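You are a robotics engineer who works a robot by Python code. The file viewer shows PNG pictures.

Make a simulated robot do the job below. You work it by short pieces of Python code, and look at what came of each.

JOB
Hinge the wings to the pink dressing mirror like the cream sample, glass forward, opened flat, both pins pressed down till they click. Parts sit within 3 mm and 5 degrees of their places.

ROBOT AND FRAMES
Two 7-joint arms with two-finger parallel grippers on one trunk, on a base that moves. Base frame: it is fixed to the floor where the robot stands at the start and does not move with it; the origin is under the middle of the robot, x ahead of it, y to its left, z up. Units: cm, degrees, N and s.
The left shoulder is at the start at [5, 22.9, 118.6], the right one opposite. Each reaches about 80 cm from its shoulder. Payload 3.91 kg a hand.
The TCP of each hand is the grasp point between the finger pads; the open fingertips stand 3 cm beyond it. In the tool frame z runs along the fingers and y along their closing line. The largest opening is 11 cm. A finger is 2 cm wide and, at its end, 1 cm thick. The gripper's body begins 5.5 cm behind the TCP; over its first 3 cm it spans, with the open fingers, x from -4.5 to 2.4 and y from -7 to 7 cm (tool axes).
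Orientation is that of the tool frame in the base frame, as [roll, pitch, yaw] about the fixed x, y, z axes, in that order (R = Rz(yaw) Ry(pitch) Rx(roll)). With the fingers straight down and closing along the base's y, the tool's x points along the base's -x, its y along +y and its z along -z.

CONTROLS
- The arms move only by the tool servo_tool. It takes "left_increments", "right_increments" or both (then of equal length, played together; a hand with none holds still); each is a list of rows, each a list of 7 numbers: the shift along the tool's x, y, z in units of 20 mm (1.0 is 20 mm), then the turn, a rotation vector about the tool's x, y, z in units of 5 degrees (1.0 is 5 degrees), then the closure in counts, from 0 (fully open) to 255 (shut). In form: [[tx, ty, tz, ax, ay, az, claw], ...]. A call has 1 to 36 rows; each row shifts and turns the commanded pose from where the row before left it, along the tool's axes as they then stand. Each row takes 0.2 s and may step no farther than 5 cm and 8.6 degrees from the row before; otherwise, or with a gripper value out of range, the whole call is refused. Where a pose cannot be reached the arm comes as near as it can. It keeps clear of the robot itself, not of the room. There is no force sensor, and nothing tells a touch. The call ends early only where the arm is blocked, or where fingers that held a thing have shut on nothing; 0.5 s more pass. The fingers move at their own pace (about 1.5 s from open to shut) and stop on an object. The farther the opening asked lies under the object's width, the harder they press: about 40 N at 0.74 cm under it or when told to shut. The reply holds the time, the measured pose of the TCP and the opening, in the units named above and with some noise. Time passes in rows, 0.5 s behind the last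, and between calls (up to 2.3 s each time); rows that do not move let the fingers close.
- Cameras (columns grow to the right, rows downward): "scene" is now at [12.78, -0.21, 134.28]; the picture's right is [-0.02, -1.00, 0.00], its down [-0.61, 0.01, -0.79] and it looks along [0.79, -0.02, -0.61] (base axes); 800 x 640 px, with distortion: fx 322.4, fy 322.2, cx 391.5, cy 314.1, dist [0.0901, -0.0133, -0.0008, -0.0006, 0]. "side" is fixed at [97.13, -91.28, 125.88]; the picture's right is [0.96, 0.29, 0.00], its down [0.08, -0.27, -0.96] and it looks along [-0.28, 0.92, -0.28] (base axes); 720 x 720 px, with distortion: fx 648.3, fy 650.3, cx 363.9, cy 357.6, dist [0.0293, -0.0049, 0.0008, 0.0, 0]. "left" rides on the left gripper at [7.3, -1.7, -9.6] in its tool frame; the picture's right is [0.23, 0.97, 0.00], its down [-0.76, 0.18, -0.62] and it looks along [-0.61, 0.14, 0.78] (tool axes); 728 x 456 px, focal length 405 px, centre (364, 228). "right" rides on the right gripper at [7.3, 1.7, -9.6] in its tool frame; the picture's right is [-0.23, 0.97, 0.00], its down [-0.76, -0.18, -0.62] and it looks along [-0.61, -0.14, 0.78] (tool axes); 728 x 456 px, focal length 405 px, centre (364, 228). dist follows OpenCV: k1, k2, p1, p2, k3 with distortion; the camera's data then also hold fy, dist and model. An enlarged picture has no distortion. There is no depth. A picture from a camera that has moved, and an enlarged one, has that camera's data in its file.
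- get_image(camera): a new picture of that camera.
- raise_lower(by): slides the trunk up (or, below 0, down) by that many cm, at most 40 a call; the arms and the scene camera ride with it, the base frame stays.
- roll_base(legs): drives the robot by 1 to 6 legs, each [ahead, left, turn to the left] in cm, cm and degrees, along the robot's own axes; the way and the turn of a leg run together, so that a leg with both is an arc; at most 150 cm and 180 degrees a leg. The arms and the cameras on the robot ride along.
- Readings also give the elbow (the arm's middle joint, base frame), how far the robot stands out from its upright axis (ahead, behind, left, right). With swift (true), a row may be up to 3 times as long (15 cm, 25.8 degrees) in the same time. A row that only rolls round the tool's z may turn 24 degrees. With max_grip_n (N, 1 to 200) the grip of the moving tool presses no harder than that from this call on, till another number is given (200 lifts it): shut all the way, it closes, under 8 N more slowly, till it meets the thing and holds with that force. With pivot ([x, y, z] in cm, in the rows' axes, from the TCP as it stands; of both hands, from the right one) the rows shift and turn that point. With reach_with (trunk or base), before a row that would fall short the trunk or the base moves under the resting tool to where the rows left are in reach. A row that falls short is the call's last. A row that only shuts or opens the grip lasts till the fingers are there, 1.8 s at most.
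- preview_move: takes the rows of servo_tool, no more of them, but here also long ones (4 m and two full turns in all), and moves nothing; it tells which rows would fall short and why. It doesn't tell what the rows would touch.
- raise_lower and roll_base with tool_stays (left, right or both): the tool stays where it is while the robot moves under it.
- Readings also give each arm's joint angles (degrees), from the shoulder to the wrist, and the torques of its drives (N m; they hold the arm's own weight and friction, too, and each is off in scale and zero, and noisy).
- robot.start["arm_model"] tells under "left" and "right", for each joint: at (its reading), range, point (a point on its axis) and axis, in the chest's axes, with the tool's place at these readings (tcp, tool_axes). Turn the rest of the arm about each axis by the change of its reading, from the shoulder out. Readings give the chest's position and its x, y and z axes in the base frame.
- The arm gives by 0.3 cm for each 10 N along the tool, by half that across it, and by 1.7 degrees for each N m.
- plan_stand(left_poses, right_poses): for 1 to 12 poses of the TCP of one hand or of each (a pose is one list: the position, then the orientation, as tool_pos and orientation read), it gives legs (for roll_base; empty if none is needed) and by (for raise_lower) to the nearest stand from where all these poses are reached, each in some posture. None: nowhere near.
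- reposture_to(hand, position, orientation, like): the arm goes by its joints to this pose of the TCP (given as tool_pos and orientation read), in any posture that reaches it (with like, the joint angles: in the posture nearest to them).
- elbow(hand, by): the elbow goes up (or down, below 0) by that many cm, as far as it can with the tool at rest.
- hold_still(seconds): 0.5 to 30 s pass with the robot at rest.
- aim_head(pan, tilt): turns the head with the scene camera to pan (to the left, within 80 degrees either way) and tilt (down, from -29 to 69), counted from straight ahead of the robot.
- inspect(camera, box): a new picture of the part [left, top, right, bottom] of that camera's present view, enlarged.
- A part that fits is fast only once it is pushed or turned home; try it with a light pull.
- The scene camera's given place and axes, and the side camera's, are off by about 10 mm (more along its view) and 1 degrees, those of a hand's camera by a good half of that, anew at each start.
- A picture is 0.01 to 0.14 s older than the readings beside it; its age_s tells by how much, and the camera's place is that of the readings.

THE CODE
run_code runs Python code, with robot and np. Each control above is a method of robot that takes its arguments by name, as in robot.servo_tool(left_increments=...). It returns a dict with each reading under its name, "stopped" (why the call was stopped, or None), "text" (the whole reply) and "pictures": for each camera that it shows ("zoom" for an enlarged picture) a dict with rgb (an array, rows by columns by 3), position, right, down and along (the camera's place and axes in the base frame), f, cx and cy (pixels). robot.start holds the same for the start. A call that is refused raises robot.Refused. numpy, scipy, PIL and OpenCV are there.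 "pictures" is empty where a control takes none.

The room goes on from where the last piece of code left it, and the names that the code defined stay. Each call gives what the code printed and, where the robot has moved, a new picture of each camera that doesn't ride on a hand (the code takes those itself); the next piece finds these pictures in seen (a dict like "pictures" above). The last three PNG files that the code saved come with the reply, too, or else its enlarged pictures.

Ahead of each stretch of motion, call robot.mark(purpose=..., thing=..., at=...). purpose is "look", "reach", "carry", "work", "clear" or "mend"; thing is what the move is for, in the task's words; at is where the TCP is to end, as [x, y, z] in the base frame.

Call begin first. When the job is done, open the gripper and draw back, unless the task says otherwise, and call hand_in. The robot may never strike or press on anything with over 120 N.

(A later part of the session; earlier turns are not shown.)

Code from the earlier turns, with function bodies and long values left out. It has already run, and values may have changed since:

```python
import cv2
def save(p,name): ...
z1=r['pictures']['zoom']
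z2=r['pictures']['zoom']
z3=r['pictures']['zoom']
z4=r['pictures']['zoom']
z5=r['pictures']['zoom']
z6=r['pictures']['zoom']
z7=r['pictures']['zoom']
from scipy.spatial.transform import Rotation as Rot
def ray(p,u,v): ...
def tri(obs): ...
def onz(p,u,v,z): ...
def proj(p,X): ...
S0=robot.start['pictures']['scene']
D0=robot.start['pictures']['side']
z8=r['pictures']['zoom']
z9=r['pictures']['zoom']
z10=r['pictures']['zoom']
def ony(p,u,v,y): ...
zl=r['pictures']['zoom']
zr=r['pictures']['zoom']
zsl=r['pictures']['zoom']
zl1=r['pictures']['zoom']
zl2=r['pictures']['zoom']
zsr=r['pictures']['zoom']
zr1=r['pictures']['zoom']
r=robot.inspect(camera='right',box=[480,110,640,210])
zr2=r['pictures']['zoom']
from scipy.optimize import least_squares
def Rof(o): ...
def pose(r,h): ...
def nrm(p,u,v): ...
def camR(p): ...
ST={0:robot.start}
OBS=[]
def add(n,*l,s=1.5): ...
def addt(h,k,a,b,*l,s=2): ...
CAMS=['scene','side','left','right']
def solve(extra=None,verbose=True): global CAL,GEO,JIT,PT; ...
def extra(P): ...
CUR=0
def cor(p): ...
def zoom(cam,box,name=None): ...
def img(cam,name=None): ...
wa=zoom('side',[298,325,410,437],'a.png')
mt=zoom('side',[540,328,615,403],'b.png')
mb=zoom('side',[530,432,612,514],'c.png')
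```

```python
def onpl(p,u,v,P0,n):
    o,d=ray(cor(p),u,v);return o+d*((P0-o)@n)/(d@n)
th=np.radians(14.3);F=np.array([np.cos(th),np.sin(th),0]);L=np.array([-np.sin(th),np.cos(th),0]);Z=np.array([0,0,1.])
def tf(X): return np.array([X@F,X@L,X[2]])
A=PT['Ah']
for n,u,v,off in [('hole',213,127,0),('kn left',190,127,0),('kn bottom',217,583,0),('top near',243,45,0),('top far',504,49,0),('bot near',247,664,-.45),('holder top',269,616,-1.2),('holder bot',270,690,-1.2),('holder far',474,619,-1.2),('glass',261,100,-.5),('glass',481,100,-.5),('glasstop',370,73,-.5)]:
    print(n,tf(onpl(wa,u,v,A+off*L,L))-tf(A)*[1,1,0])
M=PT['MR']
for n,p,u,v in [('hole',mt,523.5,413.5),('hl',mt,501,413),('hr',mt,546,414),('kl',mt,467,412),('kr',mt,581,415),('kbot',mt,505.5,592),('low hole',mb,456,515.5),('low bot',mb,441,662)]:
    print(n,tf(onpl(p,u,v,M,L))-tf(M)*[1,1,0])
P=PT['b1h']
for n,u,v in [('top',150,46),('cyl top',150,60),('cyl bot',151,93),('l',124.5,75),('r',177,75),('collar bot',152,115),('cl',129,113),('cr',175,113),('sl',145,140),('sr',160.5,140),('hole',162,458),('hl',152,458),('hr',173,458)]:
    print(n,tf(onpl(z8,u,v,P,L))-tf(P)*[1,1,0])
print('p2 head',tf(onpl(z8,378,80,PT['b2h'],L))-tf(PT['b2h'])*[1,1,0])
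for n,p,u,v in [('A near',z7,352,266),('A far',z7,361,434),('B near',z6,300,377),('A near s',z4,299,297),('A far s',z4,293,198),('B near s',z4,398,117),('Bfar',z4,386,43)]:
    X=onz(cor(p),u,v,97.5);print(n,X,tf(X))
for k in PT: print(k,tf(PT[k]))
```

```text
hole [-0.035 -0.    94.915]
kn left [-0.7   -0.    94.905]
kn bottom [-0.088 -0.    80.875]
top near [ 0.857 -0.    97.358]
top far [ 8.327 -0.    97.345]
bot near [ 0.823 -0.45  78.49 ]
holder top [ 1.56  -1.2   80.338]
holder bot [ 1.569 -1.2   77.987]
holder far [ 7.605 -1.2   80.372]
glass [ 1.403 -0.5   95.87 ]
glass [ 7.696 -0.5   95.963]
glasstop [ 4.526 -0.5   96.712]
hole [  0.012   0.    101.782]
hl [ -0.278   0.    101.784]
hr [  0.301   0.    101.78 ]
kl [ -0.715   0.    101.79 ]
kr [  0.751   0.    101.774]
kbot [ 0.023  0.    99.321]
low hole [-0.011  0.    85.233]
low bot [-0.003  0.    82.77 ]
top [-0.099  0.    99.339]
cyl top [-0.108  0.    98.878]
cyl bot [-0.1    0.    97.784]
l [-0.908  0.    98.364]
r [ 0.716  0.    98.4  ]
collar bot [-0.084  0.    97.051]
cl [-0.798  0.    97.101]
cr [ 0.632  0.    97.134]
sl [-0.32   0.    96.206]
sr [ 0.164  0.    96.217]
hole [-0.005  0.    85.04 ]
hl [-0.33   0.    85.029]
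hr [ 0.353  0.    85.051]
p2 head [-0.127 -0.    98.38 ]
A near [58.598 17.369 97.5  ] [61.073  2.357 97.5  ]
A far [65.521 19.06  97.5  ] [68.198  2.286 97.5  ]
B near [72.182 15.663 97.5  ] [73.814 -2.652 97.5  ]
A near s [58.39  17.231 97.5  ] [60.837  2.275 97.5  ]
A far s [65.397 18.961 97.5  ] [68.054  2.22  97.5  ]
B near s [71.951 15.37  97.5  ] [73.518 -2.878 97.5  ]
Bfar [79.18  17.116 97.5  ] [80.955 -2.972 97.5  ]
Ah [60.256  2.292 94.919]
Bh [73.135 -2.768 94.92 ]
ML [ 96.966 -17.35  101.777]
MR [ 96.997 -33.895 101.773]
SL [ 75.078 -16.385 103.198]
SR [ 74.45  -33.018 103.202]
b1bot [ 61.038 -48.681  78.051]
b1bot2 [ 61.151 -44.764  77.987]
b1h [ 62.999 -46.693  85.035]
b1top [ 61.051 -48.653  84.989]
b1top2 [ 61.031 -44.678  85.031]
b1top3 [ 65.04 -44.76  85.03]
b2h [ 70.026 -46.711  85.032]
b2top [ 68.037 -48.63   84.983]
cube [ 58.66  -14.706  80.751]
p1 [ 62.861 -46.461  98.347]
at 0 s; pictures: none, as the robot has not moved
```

```python
def ctri(*obs):
    X,e=tri([(cor(p),u,v) for p,u,v in obs]);return tf(X),e
print('sign low right',ctri((S0,322,308),(D0,490,443)));print('sign top right',ctri((S0,307,201),(D0,588,302)))
for u,v in [(200,443),(400,392),(600,348)]: print('edge',tf(onz(cor(S0),u,v,78)))
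for u,v in [(228,600),(300,420),(600,435),(719,595)]: print('edge',tf(onz(cor(D0),u,v,78)))
RT=np.stack([F,L,Z],1)   # table frame -> base
def B(f,l,z): return RT@np.array([f,l,z],float)
AM=robot.start['arm_model']
def fk(h,q,full=False):
    m=AM[h];R=np.eye(3);t=np.zeros(3);pts=[]
    for i in range(7):
        p=np.array(m['point'][i]);a=np.array(m['axis'][i]);a=a/np.linalg.norm(a);pts.append(R@p+t)
        Ri=Rot.from_rotvec(a*np.radians(q[i]-m['at'][i])).as_matrix()
        t=R@(p-Ri@p)+t;R=R@Ri
    out=(R@np.array(m['tcp'])+t,R@np.array(m['tool_axes']).T)
    return out+(pts,) if full else out
def ik(h,p,R,q0,w=0.003):
    lo,hi=np.array(AM[h]['range']).T
    def f(q):
        a,b=fk(h,q);return np.r_[a-p,20*Rot.from_matrix(b@R.T).as_rotvec(),w*(q-q0)]
    s=least_squares(f,np.clip(q0,lo+1,hi-1),bounds=(lo,hi));return s.x,np.linalg.norm(s.fun[:6])
def mk(z,x):
    z=np.array(z,float);z/=np.linalg.norm(z);x=np.array(x,float);x=x-z*(x@z);x/=np.linalg.norm(x);return np.stack([x,np.cross(z,x),z],1)
def allik(h,p,R,stand,n=14,seed=0):
    rng=np.random.default_rng(seed);lo,hi=np.array(AM[h]['range']).T;out=[]
    for i in range(n):
        q0=np.r_[rng.uniform(40,120),rng.uniform(0,60),rng.uniform(-100,0),80,rng.uniform(-150,150),rng.choice([-70,70]),rng.uniform(-160,160)]
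        q,e=ik(h,np.array(p)-stand,R,q0)
        if e<.1: out.append((min((q-lo).min(),(hi-q).min()),q))
    out.sort(key=lambda a:-a[0]);res=[]
    for sg in(1,-1):
        o=[a for a in out if a[1][5]*sg>0]
        if o: res.append((round(o[0][0]),o[0][1].round(),(fk(h,o[0][1],True)[2][3]).round()))
    return res
sd=lambda a:np.sin(np.radians(a));cd=lambda a:np.cos(np.radians(a))
SLs=np.array([37,-12,126.5]);SRs=np.array([37,-38,126.5])
def pinR(yaw,pitch,up=1): return mk([cd(pitch)*cd(yaw),cd(pitch)*sd(yaw),-sd(pitch)],[0,0,up])
tests=[('pickB cam in','right',[77.5,-2.8,96],mk([0,0,-1],[-1,0,0]),SLs),('pickB cam out','right',[77.5,-2.8,96],mk([0,0,-1],[1,0,0]),SLs),
('hand R in','right',[72,-20,118],mk([0,1,0],[-1,0,0]),SLs),('hand R out','right',[72,-20,118],mk([0,1,0],[1,0,0]),SLs),
('hand L out','left',[73,-4,118],mk([-cd(70),-sd(70),0],[1,0,0]),SLs),
('place L','left',[97,-11.5,100.5],mk([0,-cd(70),-sd(70)],[0,1,0]),SLs),
('pin1 up','right',[62,-48,100],pinR(60,55,1),SLs),('pin1 dn','right',[62,-48,100],pinR(60,55,-1),SLs),
('insL hi up','right',[96,-18,124],pinR(50,55,1),SLs),('insL hi dn','right',[96,-18,124],pinR(50,55,-1),SLs),
('insL lo up','right',[96,-18,105],pinR(50,55,1),SLs),('insL lo dn','right',[96,-18,105],pinR(50,55,-1),SLs),
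('pickA out','right',[66,2.3,96],mk([-cd(70),0,-sd(70)],[1,0,0]),SLs),
('place R','right',[97,-39.7,100.5],mk([0,cd(70),-sd(70)],[0,-1,0]),SRs),
('pin2 up','left',[69.5,-45.5,100],pinR(-70,55,1),SRs),('pin2 dn','left',[69.5,-45.5,100],pinR(-70,55,-1),SRs),
('insR hi up','left',[96,-33,124],pinR(-50,55,1),SRs),('insR hi dn','left',[96,-33,124],pinR(-50,55,-1),SRs)]
for n,h,p,R,s in tests:
    print(n)
    for a in allik(h,p,R,s): print('    ',*a)
```

```text
sign low right (array([89.824, -2.199, 78.212]), [0.29, 0.29])
sign top right (array([104.342,  -3.511, 104.479]), [0.08, 0.08])
edge [54.337 23.526 78.   ]
edge [ 54.805 -15.416  78.   ]
edge [ 54.78  -65.713  78.   ]
edge [ 53.015 -49.05   78.   ]
edge [53.317  7.018 78.   ]
edge [110.841   2.66   78.   ]
edge [110.41  -44.872  78.   ]
pickB cam in
     21 [  67.   -2.  -84.   80. -113.   92. -100.] [ 34. -20. -12.]
     22 [ 68.  -1. -85.  80.  67. -92.  80.] [ 34. -20. -12.]
pickB cam out
     22 [  68.   -1.  -86.   80. -112.   91.   81.] [ 34. -20. -11.]
hand R in
     18 [  95.   67. -114.  126.   17.   34.  149.] [ 19. -51.   0.]
     18 [ 13.  30.  -8. 126. 111. -67.  42.] [ 13. -38. -26.]
hand R out
     18 [ 80.  69. -96. 126.   4.  33. -20.] [ 18. -51.  -3.]
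     10 [ 106.   64. -127.  126. -154.  -36.  141.] [ 20. -50.   3.]
hand L out
     35 [ 33.  40. -30. 109. -44.  73.  25.] [ 20.  42. -19.]
     0 [ 104.   53. -125.  109. -164.  -60.  151.] [25. 47.  4.]
place L
     29 [ 82.   6. -90.  45. -79.  71. 126.] [36. 24. -4.]
     28 [ 75.   5. -74.  45.  86. -78. -54.] [35. 24. -7.]
pin1 up
     13 [ 43. 115. -83. 131. -55.  30. -75.] [ -3. -52.   8.]
     13 [  78.  116. -107.  131.  109.  -44.  116.] [ -7. -52.   2.]
pin1 dn
     13 [  9. 120. -61. 131. -17.  20.  72.] [  4. -51.  14.]
     13 [  93.  119. -117.  131.  104.  -52.  -60.] [ -9. -51.  -2.]
insL hi up
     52 [107.  29. -93.  79. -77.  63.   1.] [ 32. -36.   8.]
     1 [  66.   -7.   -8.   79.   29. -114.  159.] [ 34. -19. -11.]
insL hi dn
     0 [ 125.   24. -121.   79.  -51.   48.  172.] [ 29. -34.  16.]
     46 [101.  29. -83.  79.  96. -69.   2.] [ 33. -36.   6.]
insL lo up
     54 [  80.   31.  -86.   84. -100.   53.    4.] [ 32. -37.  -5.]
     13 [ 44.   4. -21.  84.  35. -91. 159.] [ 28. -24. -21.]
insL lo dn
     0 [ 117.   13. -147.   84.  -29.   16.  154.] [ 33. -29.  12.]
     54 [ 84.  31. -91.  84.  83. -50.   4.] [ 32. -37.  -3.]
pickA out
     13 [  60.  -10.  -82.   79. -101.   97.   88.] [ 31. -15. -15.]
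place R
     31 [ 82.   8. -91.  47. -78.  71. 125.] [ 36. -25.  -4.]
     31 [ 76.   8. -75.  47.  87. -77. -54.] [ 35. -25.  -7.]
pin2 up
     22 [  53.   21.  -79.  122. -135.   72.   24.] [ 29.  32. -17.]
     0 [ 18.   3. -48. 122.  27. -96. 172.] [ 16.  23. -29.]
pin2 dn
     22 [  68.   22.  -93.  122. -132.   62. -145.] [ 32.  33. -11.]
     22 [ 70.  22. -94. 122.  48. -61.  36.] [ 33.  33. -10.]
insR hi up
     50 [108.  27. -93.  79. -77.  63.   2.] [32. 35.  8.]
     2 [  67.   -8.   -8.   79.   28. -113.  160.] [ 34.  19. -10.]
insR hi dn
     0 [ 126.   22. -123.   79.  -49.   47.  172.] [29. 33. 16.]
     46 [101.  27. -83.  79.  96. -69.   3.] [33. 35.  6.]
at 0 s; pictures: none, as the robot has not moved
```

```python
robot.mark(purpose='reach',thing='wing',at=B(77.5,-2.8,96).round(1).tolist())
r=robot.raise_lower(by=7)
print(r['text'])
r=robot.roll_base(legs=[[38.8,-5.2,14.3]])
print(r['text'])
LAST=r;CUR=1;ST[1]=r
print(tf(np.array(r['chest position'])))
```

```text
time: 1.4
left_tool_pos: [49.56, 17.02, 119.31]
left_orientation: [-179.9, 0.0, 180.0]
left_gripper_width: 11.0
left_joint angles: [109.3, 35.7, -94.7, 87.7, -74.6, 97.2, -127.6]
left_joint torques: [20.69, -1.7, 4.72, -1.43, 0.19, 0.2, -0.03]
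left_elbow: [29.63, 39.5, 134.02]
right_tool_pos: [32.65, -13.68, 127.3]
right_orientation: [180.0, -0.1, 180.0]
right_gripper_width: 11.01
right_joint angles: [105.9, 38.1, -65.4, 116.0, -61.5, 113.8, -93.0]
right_joint torques: [8.44, -0.09, 5.18, -3.16, 0.1, 0.28, 0.01]
right_elbow: [29.42, -40.7, 133.17]
trunk travel left (down, up): [-47.6, 2.7]
robot x, y, heading: [0.16, 0.2, 0.1]
stands out: [54.4, 29.5, 45.8, 47.4]
chest position: [0.14, 0.07, 125.47]
chest axes: [[1.0, 0.0, -0.0003], [0.0, 1.0, 0.0], [0.0003, 0.0, 1.0]]
head pan, tilt: [-1.2, 37.6]
time: 8.4
left_tool_pos: [82.09, 27.92, 119.34]
left_orientation: [-179.9, 0.0, -166.3]
left_gripper_width: 11.0
left_joint angles: [109.4, 35.7, -94.7, 87.6, -74.5, 97.3, -127.7]
left_joint torques: [20.42, -1.07, 4.5, -0.9, 0.03, 0.06, 0.03]
left_elbow: [57.55, 44.8, 134.26]
right_tool_pos: [72.79, -5.85, 127.32]
right_orientation: [179.9, 0.0, -166.5]
right_gripper_width: 11.01
right_joint angles: [105.9, 38.0, -65.3, 115.9, -61.4, 113.8, -93.0]
right_joint torques: [8.04, 0.41, 4.85, -3.09, 0.02, 0.17, -0.03]
right_elbow: [75.84, -32.78, 133.48]
trunk travel left (down, up): [-47.5, 2.8]
robot x, y, heading: [37.78, -0.31, 13.6]
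stands out: [54.4, 29.5, 45.8, 47.4]
chest position: [37.77, -0.28, 125.5]
chest axes: [[0.9717, 0.2363, 0.0], [-0.2363, 0.9717, 0.0], [0.0, 0.0, 1.0]]
head pan, tilt: [-1.2, 37.6]
stopped in leg 1: the robot was blocked (the scanner: something stands in the base's way); the commanded pose is now the measured one
[ 36.531  -9.6   125.5  ]
at 8 s; pictures: scene, side
```

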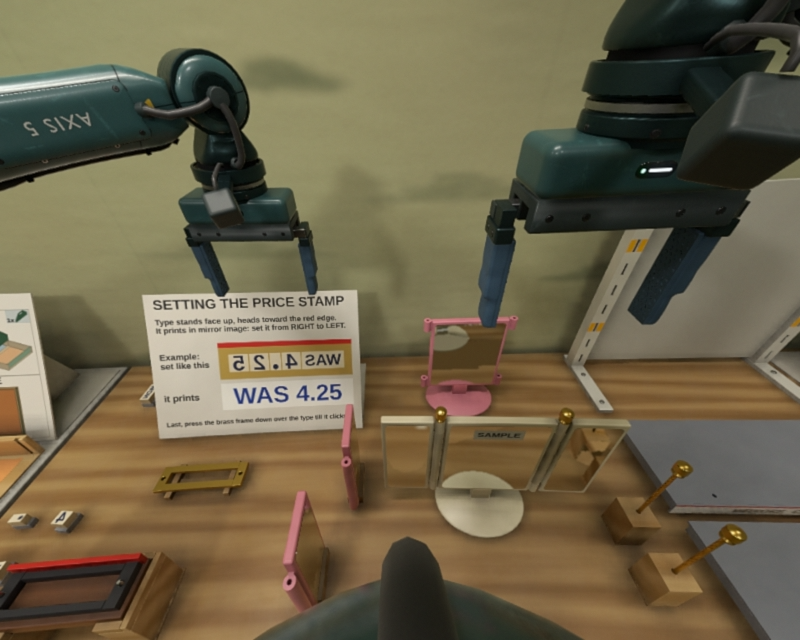

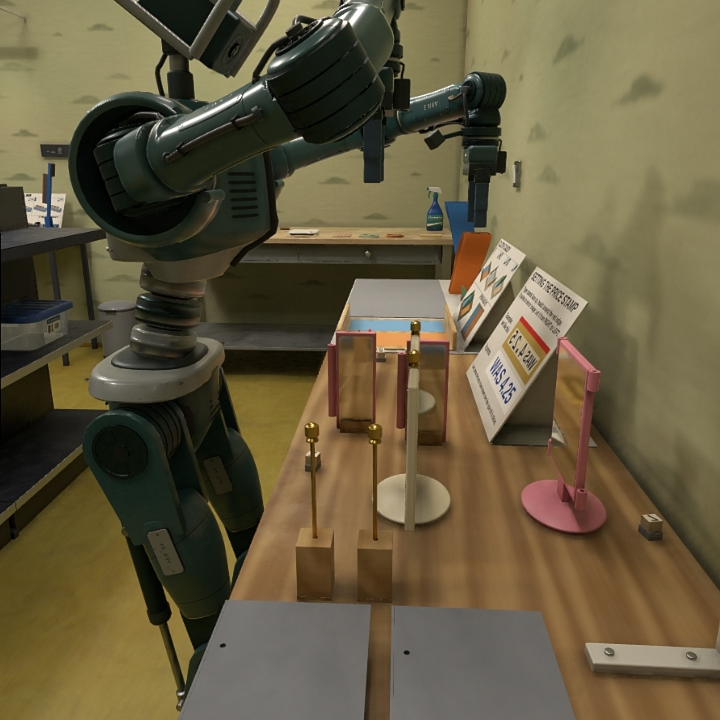

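```python
s1m=zoom('scene',[405,300,535,404],'a.png')
s1w=zoom('scene',[240,395,440,615],'b.png')
s1p=zoom('scene',[590,445,770,610],'c.png')
```

```text
at 8 s; pictures: a.png, b.png, c.png
```

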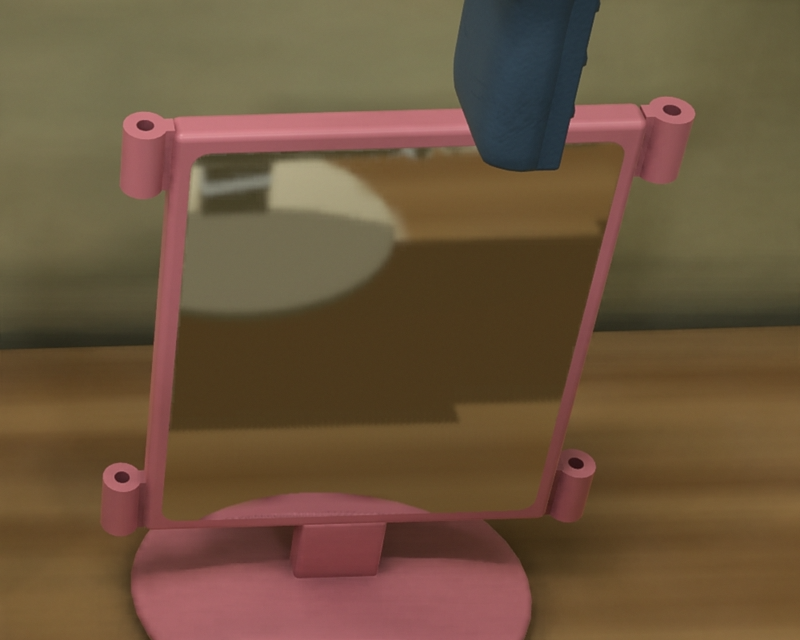

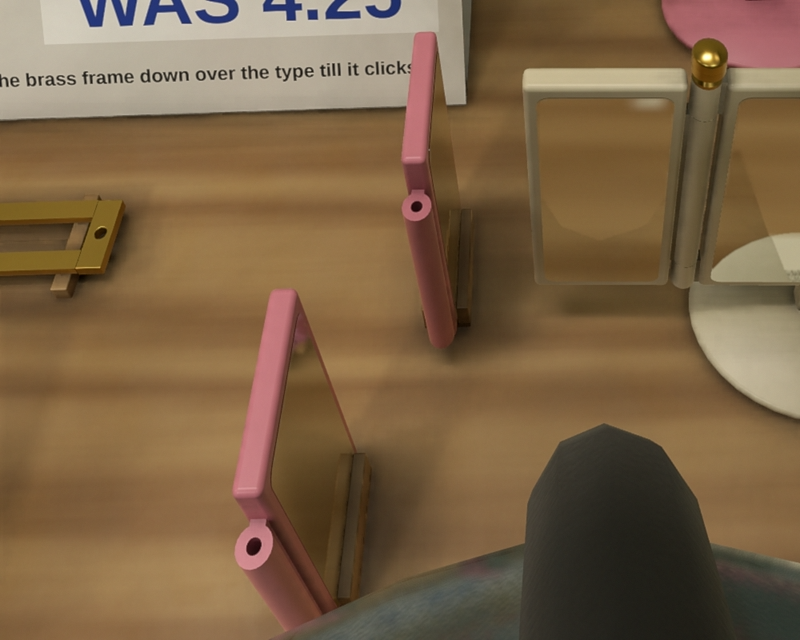

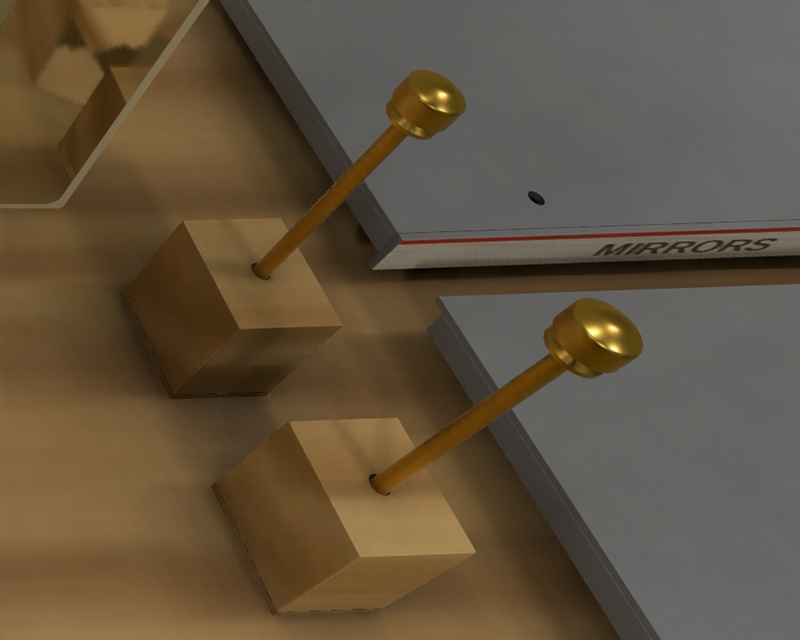

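```python
h1r=img('right','a.png');h1l=img('left','b.png')
s1s=zoom('scene',[420,395,590,440],'c.png')
```

```text
at 8 s; pictures: a.png, b.png, c.png
```

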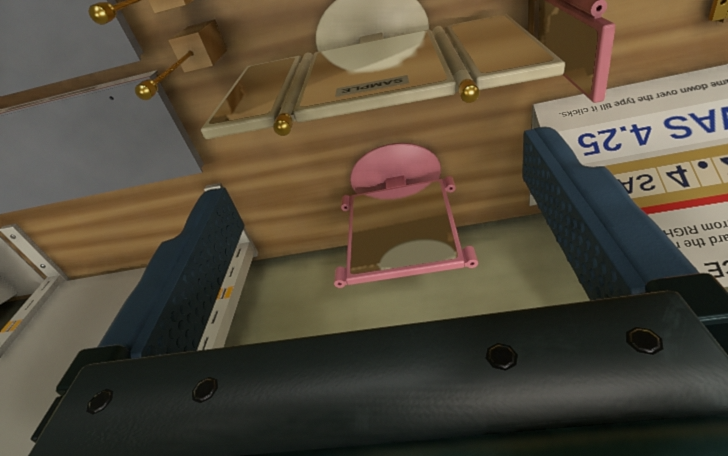

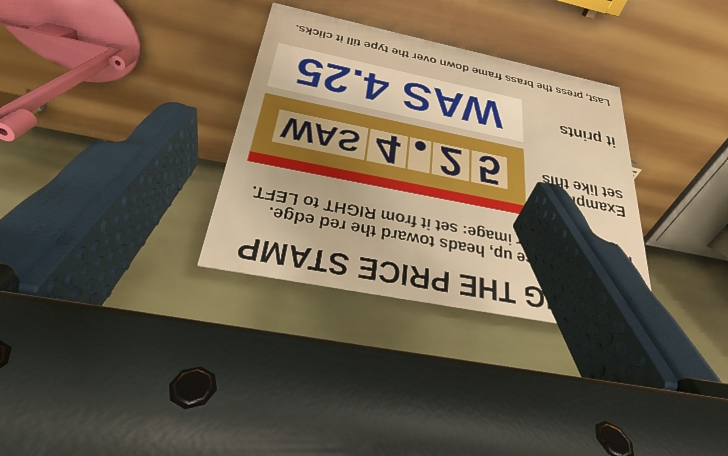

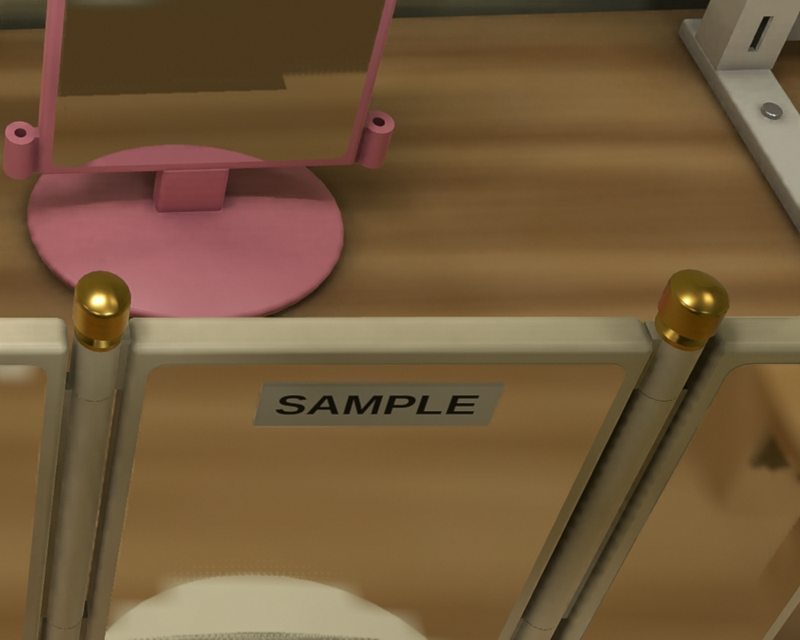

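```python
r1m=zoom('right',[320,170,500,295],'a.png');l1m=zoom('left',[0,45,160,145],'b.png');r1b=zoom('right',[450,0,630,112],'c.png')
```

```text
at 8 s; pictures: a.png, b.png, c.png
```

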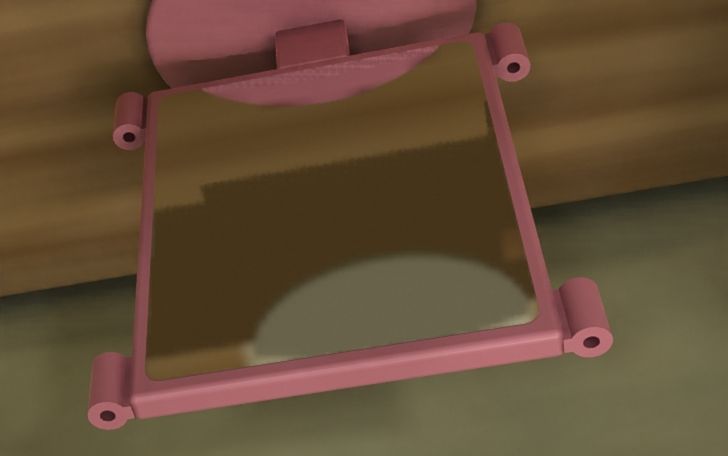

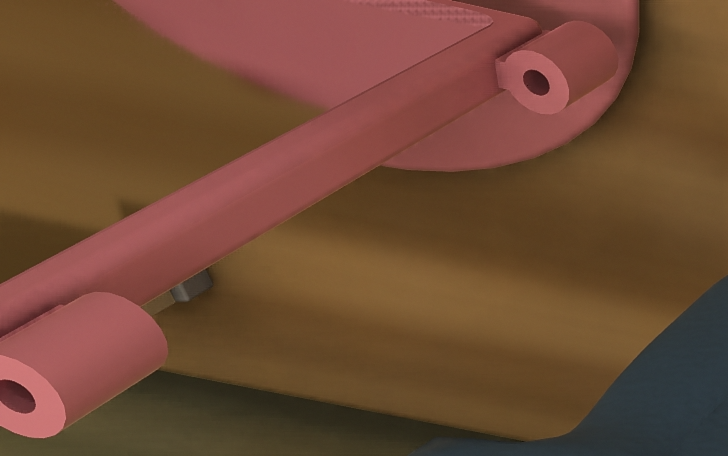

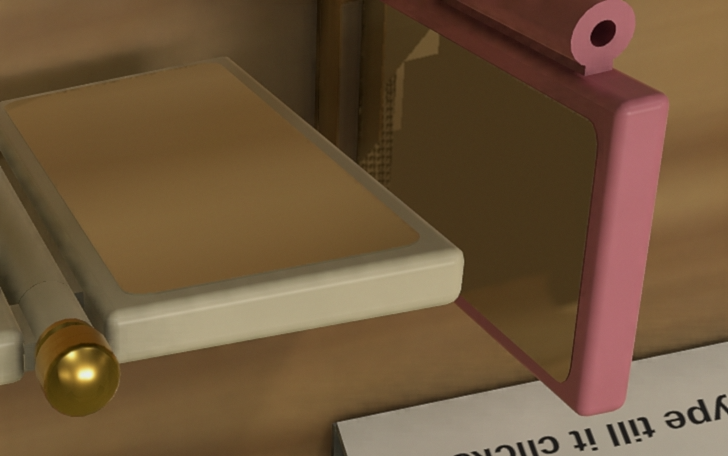

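```python
add('ML',(s1m,145,125.5),(r1m,591,342),(l1m,14,396),(mt,215.5,93))
add('MR',(s1m,672,110),(r1m,107.5,415.5),(mt,523.5,413.5))
add('MLb',(s1m,121.5,477),(r1m,513.5,67),(l1m,536,82.5))
add('MRb',(s1m,576,463.5),(r1m,129,137),(mb,456,515.5))
add('Ah',(s1w,254,546));add('Bh',(s1w,416.5,206.5),(r1b,603,33))
add('p1',(s1p,596,335),s=2);add('p2',(s1p,427,101),(z8,378,79),s=2)
add('p1',(h1r,101.5,12.5),s=.7);add('p2',(h1r,146,89.5),s=.7)
add('b1top',(s1p,476,552));add('b1top2',(s1p,360,557));add('b1top3',(s1p,290,421));add('b1h',(s1p,380,484));add('b2h',(s1p,261,271));add('b2top',(s1p,342,325))
add('b1bot2',(s1p,274,614),s=2)
add('SL',(s1s,102,304),(r1b,79,374),s=2);add('SR',(s1s,693,304),s=2)
def extra(P):
    return np.r_[(P['ML'][2]-P['MR'][2])/.03,(P['MLb'][2]-P['MRb'][2])/.03,(P['ML']-P['MLb'])[:2]/.03,(P['MR']-P['MRb'])[:2]/.03,(P['SL'][2]-P['SR'][2])/.05,(P['Ah'][2]-P['Bh'][2])/.03,(P['b1h'][2]-P['b2h'][2])/.03,(P['b1bot']-P['b1top'])[:2]/.05,(P['b1top'][2]-P['b2top'][2])/.03]
solve(extra)
for k in PT: print(k,tf(PT[k]))
for n,p,u,v in [('A far',s1w,284,291),('A near',s1w,246,492),('B far',s1w,426,33),('B near',s1w,413,160),('B far',r1b,603,410),('B near',r1b,643,106)]:
    print(n,tf(onz(cor(p),u,v,PT['Ah'][2]+2.45)))
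```

```text
scene [-0.537  0.446 -1.04  -0.141 -0.727  0.584]
side [ 0.197 -0.142 -0.67   0.03  -0.186 -0.212]
left [ 0.155 -0.086  0.971  0.625 -0.697 -0.116]
right [-0.268 -0.318 -1.024 -0.371 -0.09  -1.007]
[ 0.974  5.588  2.983  2.319  2.531  4.607 -6.451]
Ah [57.843 17.108 94.938]
Bh [71.616 15.4   94.942]
ML [ 98.285   7.23  101.847]
MLb [98.277  7.225 85.315]
MR [102.35   -8.945 101.847]
MRb [102.344  -8.95   85.317]
SL [ 76.824   2.655 103.224]
SR [ 80.263 -13.607 103.226]
b1bot [ 71.188 -32.103  78.114]
b1bot2 [ 70.19  -28.237  78.207]
b1h [ 72.61  -29.689  85.092]
b1top [ 71.191 -32.076  85.051]
b1top2 [ 70.195 -28.223  85.083]
b1top3 [ 74.081 -27.314  85.087]
b2h [ 79.402 -27.974  85.091]
b2top [ 77.955 -30.328  85.046]
cube [60.501  0.23  80.783]
p1 [ 72.39  -29.484  98.387]
p2 [ 79.168 -27.762  98.343]
rms 0.5197171507448686 [(('right', 'pad', -1, 1), 'side', 0, array([-4.7,  0.5]))]
Ah [60.277  2.291 94.938]
Bh [73.201 -2.766 94.942]
ML [ 97.026 -17.27  101.847]
MLb [ 97.017 -17.274  85.315]
MR [ 96.969 -33.948 101.847]
MRb [ 96.962 -33.952  85.317]
SL [ 75.099 -16.403 103.224]
SR [ 74.415 -33.01  103.226]
b1bot [ 61.053 -48.692  78.114]
b1bot2 [ 61.041 -44.699  78.207]
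b1h [ 63.027 -46.704  85.092]
b1top [ 61.063 -48.666  85.051]
b1top2 [ 61.049 -44.686  85.083]
b1top3 [ 65.039 -44.766  85.087]
b2h [ 70.032 -46.719  85.091]
b2top [ 68.048 -48.643  85.046]
cube [ 58.683 -14.721  80.783]
p1 [ 62.864 -46.451  98.387]
p2 [ 69.858 -46.456  98.343]
A far [68.431  2.23  97.388]
A near [61.279  2.313 97.388]
B far [81.373 -2.847 97.388]
B near [74.202 -2.757 97.388]
B far [81.381 -2.794 97.388]
B near [74.236 -2.81  97.388]
at 8 s; pictures: none, as the robot has not moved
```

```python
from scipy.interpolate import PchipInterpolator as PC
def rv(v): return Rot.from_rotvec(np.radians(v)).as_matrix()
def lg(R): return np.degrees(Rot.from_matrix(R).as_rotvec())
def tpose(r,h):
    p,R=pose(r,h);return RT.T@p,RT.T@R
CMD={h:tpose(LAST,h) for h in['left','right']};CL={'left':0,'right':0}
def cnt(w): return float(np.clip(255*(1-w/11),0,255))
def rows(h,path,start=None):
    p,R=start or CMD[h];out=[]
    for p2,R2,c in path:
        out.append([*(R.T@(p2-p)/2),*(lg(R.T@R2)/5),int(round(c))]);p,R=p2,R2
    return [[float(x) for x in o[:6]]+[o[6]] for o in out]
def steps(h,path):
    a=np.array(rows(h,path));return round(np.linalg.norm(a[:,:3],axis=1).max()*2,2),round(np.linalg.norm(a[:,3:6],axis=1).max()*5,2)
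def show(r):
    for h in['left','right']:
        p,R=tpose(r,h);print(h,p,'err',p-CMD[h][0],lg(R@CMD[h][1].T),'w',r[h+'_gripper_width'],'\n   q',r[h+'_joint angles'],'tq',r[h+'_joint torques'])
    print('chest',tf(np.array(r['chest position'])),'t',r['time'],'stopped',r['stopped'])
def go(left=None,right=None,**kw):
    global LAST,CUR
    a={h+'_increments':rows(h,P) for h,P in[('left',left),('right',right)] if P is not None}
    r=robot.servo_tool(**a,**kw);LAST=r;CUR+=1;ST[CUR]=r
    for h,P in[('left',left),('right',right)]:
        if P is not None: CMD[h]=P[-1][:2];CL[h]=P[-1][2]
    show(r)
    extra_=[l for l in r['text'].split('\n') if not any(l.startswith(k) for k in['time','left_','right_','trunk','robot x','stands','chest','head'])]
    if extra_: print(extra_)
    return r
def prev(left=None,right=None):
    a={h+'_increments':rows(h,P) for h,P in[('left',left),('right',right)] if P is not None}
    print(robot.preview_move(**a)['text'])
def ease(t,a=.25):
    t=np.clip(t,0,1);v=1/(1-a)
    return np.where(t<a,v*t*t/(2*a),np.where(t>1-a,1-v*(1-t)**2/(2*a),v*(t-a/2)))
def sl(R0,R1,t): return R0@rv(lg(R0.T@R1)*t)
def line(h,p1,R1=None,c=None,n=6,a=.35,start=None):
    p0,R0=start or CMD[h];R1=R0 if R1 is None else R1;c=CL[h] if c is None else c
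    return [(p0+(np.array(p1)-p0)*e,sl(R0,R1,e),c) for e in ease(np.arange(1,n+1)/n,a)]
def bez(P,t):
    P=[np.array(p,float) for p in P]
    while len(P)>1: P=[a+(b-a)*t for a,b in zip(P,P[1:])]
    return P[0]
def boxpts(lo,hi,d=1.):
    g=[np.linspace(a,b,max(2,int(np.ceil((b-a)/d))+1)) for a,b in zip(lo,hi)]
    P=np.stack(np.meshgrid(*g),-1).reshape(-1,3);return P[(np.isclose(P,lo)|np.isclose(P,hi)).any(1)]
def handpts(h,w):
    y=-1.9 if h=='left' else 1.9
    return np.vstack([boxpts([-1,w/2,0],[1,w/2+1,3]),boxpts([-1,-w/2-1,0],[1,-w/2,3]),boxpts([-1.2,w/2,-5.5],[1.2,w/2+1.6,0]),boxpts([-1.2,-w/2-1.6,-5.5],[1.2,-w/2,0]),
      boxpts([-2.4,-5.7,-7.6],[2.4,5.7,-5.5]),boxpts([-2.4,-6.3,-10.5],[2.4,6.3,-7.6]),boxpts([-4.5,-2,-9.6],[-2.4,2,-5.8]),boxpts([-3.5,-3.5,-23],[3.5,3.5,-10.5],1.5),boxpts([6.3,y-1.6,-12.8],[10.2,y+1.6,-8.8])])
WINGP=np.vstack([boxpts([.85,-.5,-9.5],[8.35,.5,9.5]),boxpts([-.72,-.72,-7],[.72,.72,7])])
def obox(lo,hi,R=np.eye(3),o=np.zeros(3)): return (np.array(lo,float),np.array(hi,float),R,np.array(o,float))
OB={'table':obox([54,-120,70],[111,80,78.1]),'wingA':obox([59.5,1.6,78],[68.7,3,97.5]),'wingB':obox([72.4,-3.5,78],[81.6,-2.1,97.5]),
'holdA':obox([61.8,1,78],[67.9,3.6,80.5]),'holdB':obox([74.7,-4.1,78],[80.8,-1.5,80.5]),
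'sample':obox([-.7,-16.7,78],[.7,16.7,101.9],rv([0,0,-2.4]),[74.76,-24.7,0]),'SL':obox([74.3,-17.2,100],[75.9,-15.6,104.2]),'SR':obox([73.6,-33.8,100],[75.2,-32.2,104.2]),
'mirror':obox([96.3,-34.7,82],[97.7,-16.5,101.9]),'sign':obox([0,-3.6,0],[1,35,30],rv([0,28.9,0]),[89.8,0,78.2]),
'pin1':obox([62,-47.3,78],[63.7,-45.6,99.4]),'pin2':obox([69,-47.3,78],[70.7,-45.6,99.4]),'blocks':obox([61,-48.7,78],[72,-44.7,85.1]),'wall':obox([112,-100,0],[120,100,250])}
def odist(P,b):
    Q=(P-b[3])@b[2];return np.linalg.norm(np.maximum(np.maximum(b[0]-Q,Q-b[1]),0),axis=1).min()
from scipy.spatial import cKDTree
def check(left=None,right=None,load={},skip=(),stand=None):
    n=len(left or right);res={};stand=tf(np.array(LAST['chest position'])) if stand is None else stand
    q={h:np.array(LAST[h+'_joint angles']) for h in CMD};Rc=rv([0,0,LAST['robot x, y, heading'][2]-14.3])
    for i in range(n):
        C={}
        for h,P in[('left',left),('right',right)]:
            p,R,c=P[i] if P else (*CMD[h],CL[h])
            X=handpts(h,max(1,11*(1-c/255)))@R.T+p;C[h]=X
            parts={h:X}
            if h in load: parts[h+'load']=load[h]@R.T+p
            q[h],e=ik(h,Rc.T@(p-stand),Rc.T@R,q[h])
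            if e>.3: print('ik',h,i,round(e,1),q[h].round())
            J=np.array(fk(h,q[h],True)[2])@Rc.T+stand;C[h+'arm']=np.vstack([np.linspace(J[1],J[3],10),np.linspace(J[3],J[5],12)]);C[h+'all']=np.vstack(list(parts.values()))
            if P:
                for k,Y in parts.items():
                    for o,b in OB.items():
                        if o not in skip: res[k,o]=min(res.get((k,o),(99,0)),(round(odist(Y,b),1),i))
                for o,b in OB.items(): res[h+'arm',o]=min(res.get((h+'arm',o),(99,0)),(round(odist(C[h+'arm'],b)-5,1),i))
        for a,b_,m in[('left','rightall',0),('leftall','right',0),('leftarm','rightall',5),('rightarm','leftall',5)]:
            res[a,b_]=min(res.get((a,b_),(99,0)),(round(cKDTree(C[a]).query(C[b_])[0].min()-m,1),i))
    print({k:(float(v[0]),v[1]) for k,v in res.items() if v[0]<6});print({h:q[h].round() for h in q})
    for h,P in[('left',left),('right',right)]:
        if P: print(h,'steps',steps(h,P))
def mul(A,Bq): return (A[0]+A[1]@Bq[0],A[1]@Bq[1])
def inv(A): return (-A[1].T@A[0],A[1].T)
WB=(np.array([73.2,-2.77,87.94]),rv([0,0,-.3]))
gRB=(np.array([6.1,0,9.1]),mk([0,0,-1],[-1,0,0]))
gLB=(np.array([6.7,0,-8.3]),mk([-cd(66),0,sd(66)],[1,0,0]))
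pickB=mul(WB,gRB)
handR=(np.array([78,-12,116.]),mk([0,1,0],[0,0,1]));WH=mul(handR,inv(gRB));handL=mul(WH,gLB)
readyL=(handL[0]-9*handL[1][:,2],handL[1])
print(handL,readyL[0])
# left: roll 270 about -z while tilting, spread over the right hand's reach and lift
pL0,RL0=CMD['left'];Rtilt=readyL[1]@(RL0@rv([0,0,-270])).T
def leftway(e): return (bez([pL0,[82,22,118],[78,22,113],readyL[0]],e),rv(lg(Rtilt)*e)@RL0@rv([0,0,-270*e]),cnt(4))
N=20;t=np.arange(1,N+1)/N
PL=[leftway(.5*e) for e in ease(t,.12)]
p0,R0=CMD['right'];pre=pickB[0]+[0,0,7]
PR=[(bez([p0,[78,-6,127],pre+[0,0,10],pre],e),sl(R0,pickB[1],e),cnt(3.6)) for e in ease((t-.1)/.9,.35)]
check(PL,PR);prev(PL,PR)
```

```text
(array([ 78. ,   5.4, 115.4]), array([[ 0.   ,  1.   ,  0.   ],
       [-0.407,  0.   , -0.914],
       [-0.914,  0.   ,  0.407]])) [ 78.     13.622 111.739]
{('right', 'wingB'): (3.7, 19), ('right', 'sample'): (3.2, 17)}
{'left': array([ 98.,  76., -99.,  94., -32.,  74., -36.]), 'right': array([ 87.,   2., -91.,  83., -93.,  89., -99.])}
left steps (np.float64(1.22), np.float64(8.33))
right steps (np.float64(3.33), np.float64(0.04))
every row is in reach
at 8 s; pictures: scene, side
```

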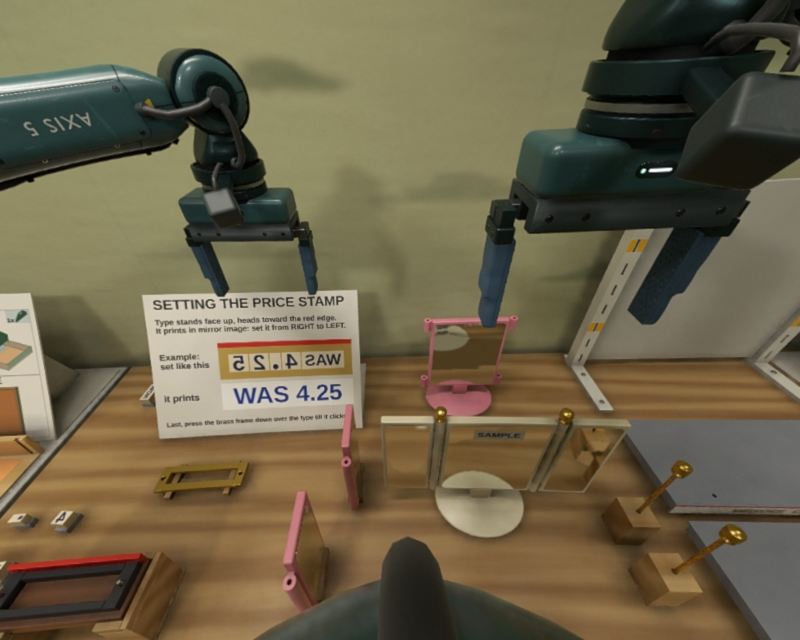

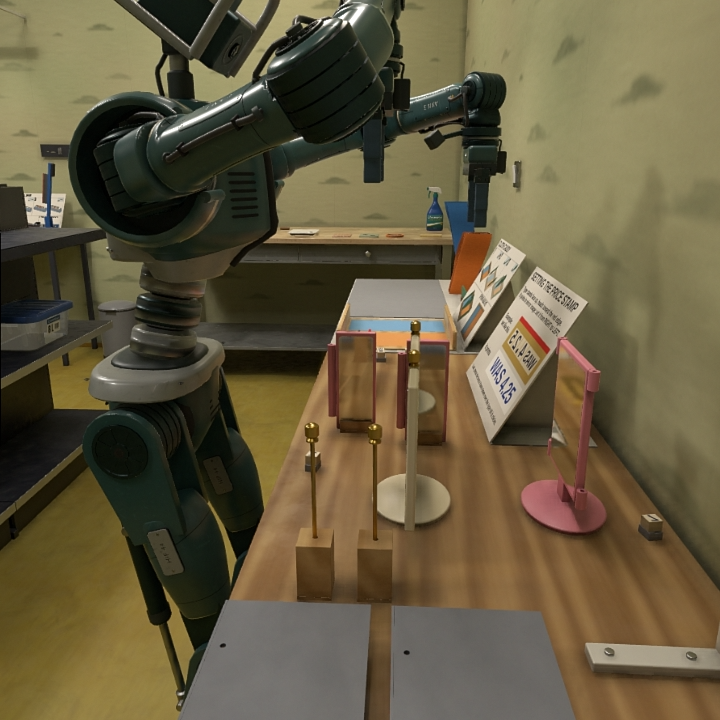

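```python
pre=pickB[0]+[0,0,5]
PR=[(bez([p0,[78,-6,127],pre+[0,0,10],pre],e),sl(R0,pickB[1],e),cnt(3.6)) for e in ease((t-.1)/.9,.35)]
def mark(purpose,thing,p): robot.mark(purpose=purpose,thing=thing,at=[float(x) for x in (RT@np.array(p)).round(1)])
mark('reach','wing',pickB[0])
r=go(PL,PR)
h=img('right','a.png');r2=zoom('right',[260,40,500,300],'b.png');d2=zoom('side',[340,250,500,410],'c.png')
print(proj(cor(r2),PT['Bh']))
```

```text
left [ 80.458  19.088 115.7  ] err [-0.098  0.038  0.19 ] [ 0.296 -0.119  0.134] w 4.05 
   q [96.4, 76.3, -96.7, 94.4, -33.1, 74.2, -35.4] tq [13.14, -2.21, 5.21, 0.15, 0.88, -0.07, -0.06]
right [ 79.283  -2.769 101.95 ] err [-0.017  0.033 -0.09 ] [-0.099  0.101  0.   ] w 3.56 
   q [93.5, 0.7, -102.5, 82.5, -84.7, 78.2, -99.5] tq [10.1, 0.99, 5.44, -1.04, -0.09, 0.1, 0.03]
chest [ 36.571  -9.683 125.51 ] t 12.8 stopped None
["left joints allow a turn about the tool's z of: [140.0, -210.0]", "right joints allow a turn about the tool's z of: [290.0, -70.0]"]
[290.824 -97.832]
at 13 s; pictures: scene, side, a.png, b.png, c.png
```

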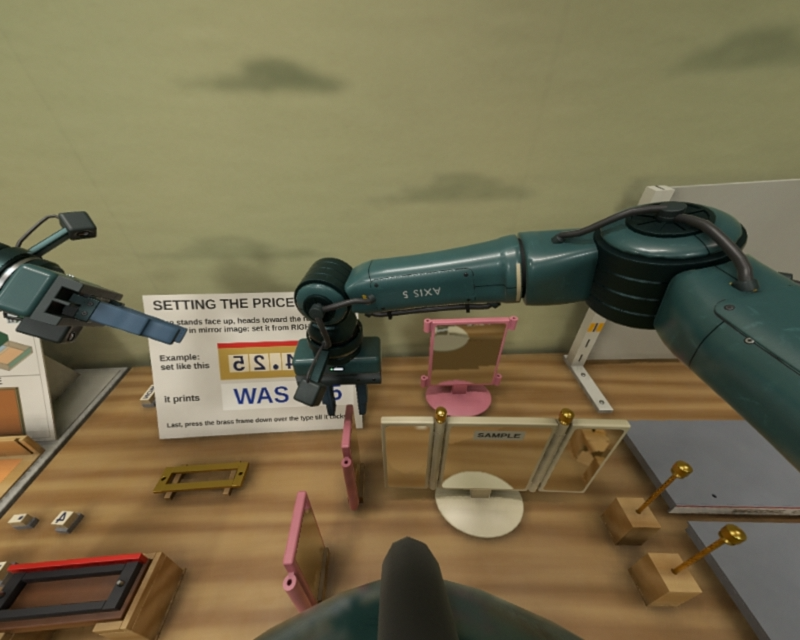

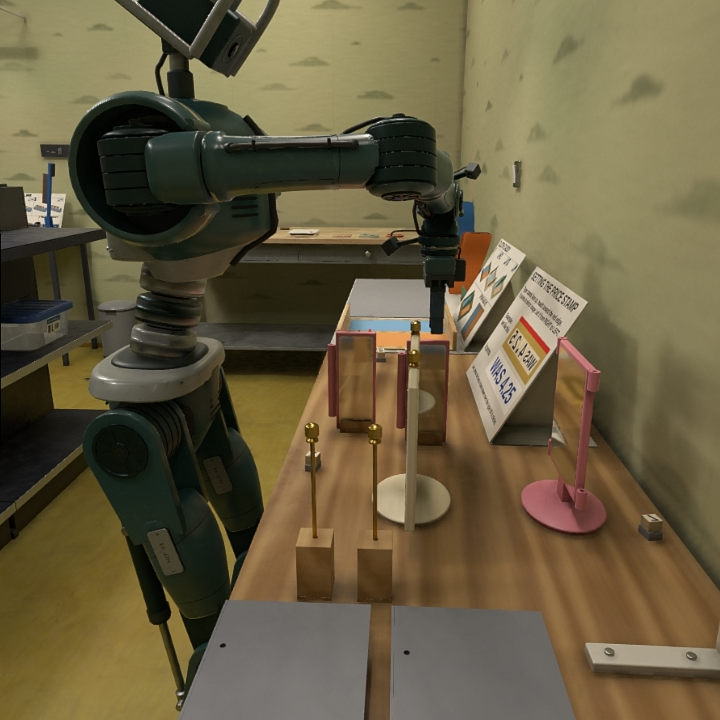

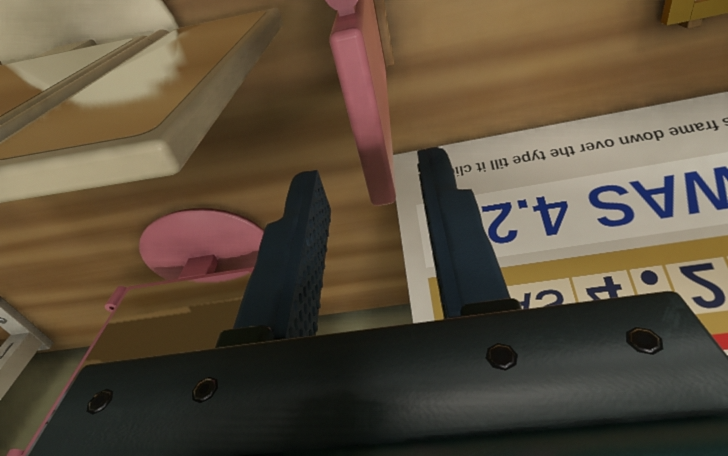

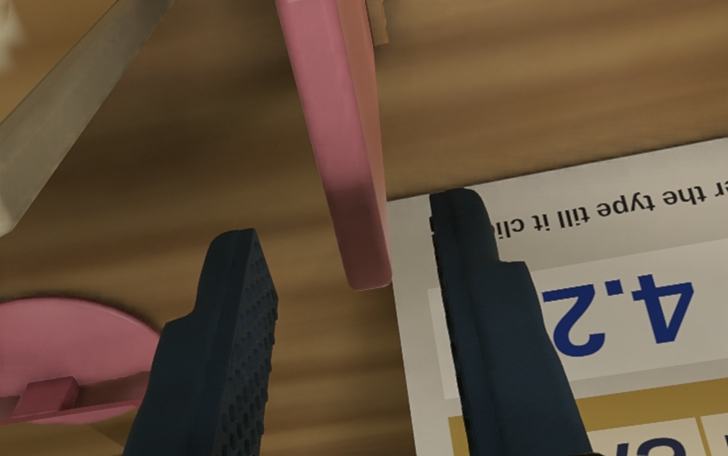

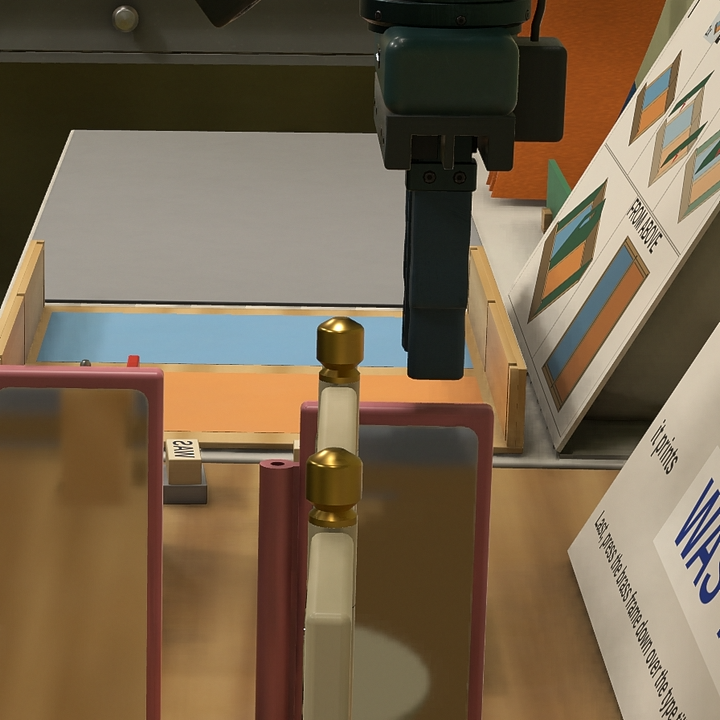

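```python
for n,p,u,v,z in [('far',r2,372,287,97.4),('near',h,345.5,33,97.4),('f1',r2,253,229,98.97),('f2',r2,430,194,98.97),('f1b',r2,278,298,98.97)]:
    print(n,tf(onz(cor(p),u,v,z)))
```

```text
far [81.597 -2.699 97.4  ]
near [74.353 -2.659 97.4  ]
f1 [78.453 -4.751 98.97 ]
f2 [78.428 -0.906 98.97 ]
f1b [80.346 -4.719 98.97 ]
at 13 s; pictures: none, as the robot has not moved
```

```python
WB=(np.array([73.22,-2.65,87.94]),rv([0,0,-.3]));pickB=mul(WB,gRB)
PR=line('right',pickB[0],n=5);PR.append((*PR[-1][:2],255))
r=go(right=PR)
h=img('right','a.png');d3=zoom('side',[360,290,520,450],'c.png')
```

```text
left [ 80.458  19.088 115.71 ] err [-0.098  0.038  0.2  ] [ 0.366 -0.158 -0.007] w 4.05 
   q [96.4, 76.2, -96.7, 94.4, -33.1, 74.2, -35.5] tq [13.38, -1.48, 5.61, 0.14, 0.99, -0.16, -0.08]
right [79.22  -2.608 97.12 ] err [-0.1    0.074  0.08 ] [-0.099  0.101  0.   ] w 1.14 
   q [88.6, -0.6, -106.0, 80.2, -88.5, 74.2, -99.6] tq [10.37, 1.01, 5.72, -1.02, -0.04, 0.16, 0.06]
chest [ 36.571  -9.683 125.51 ] t 14.9 stopped None
["right joints allow a turn about the tool's z of: [270.0, -70.0]"]
at 15 s; pictures: scene, side, a.png, c.png
```

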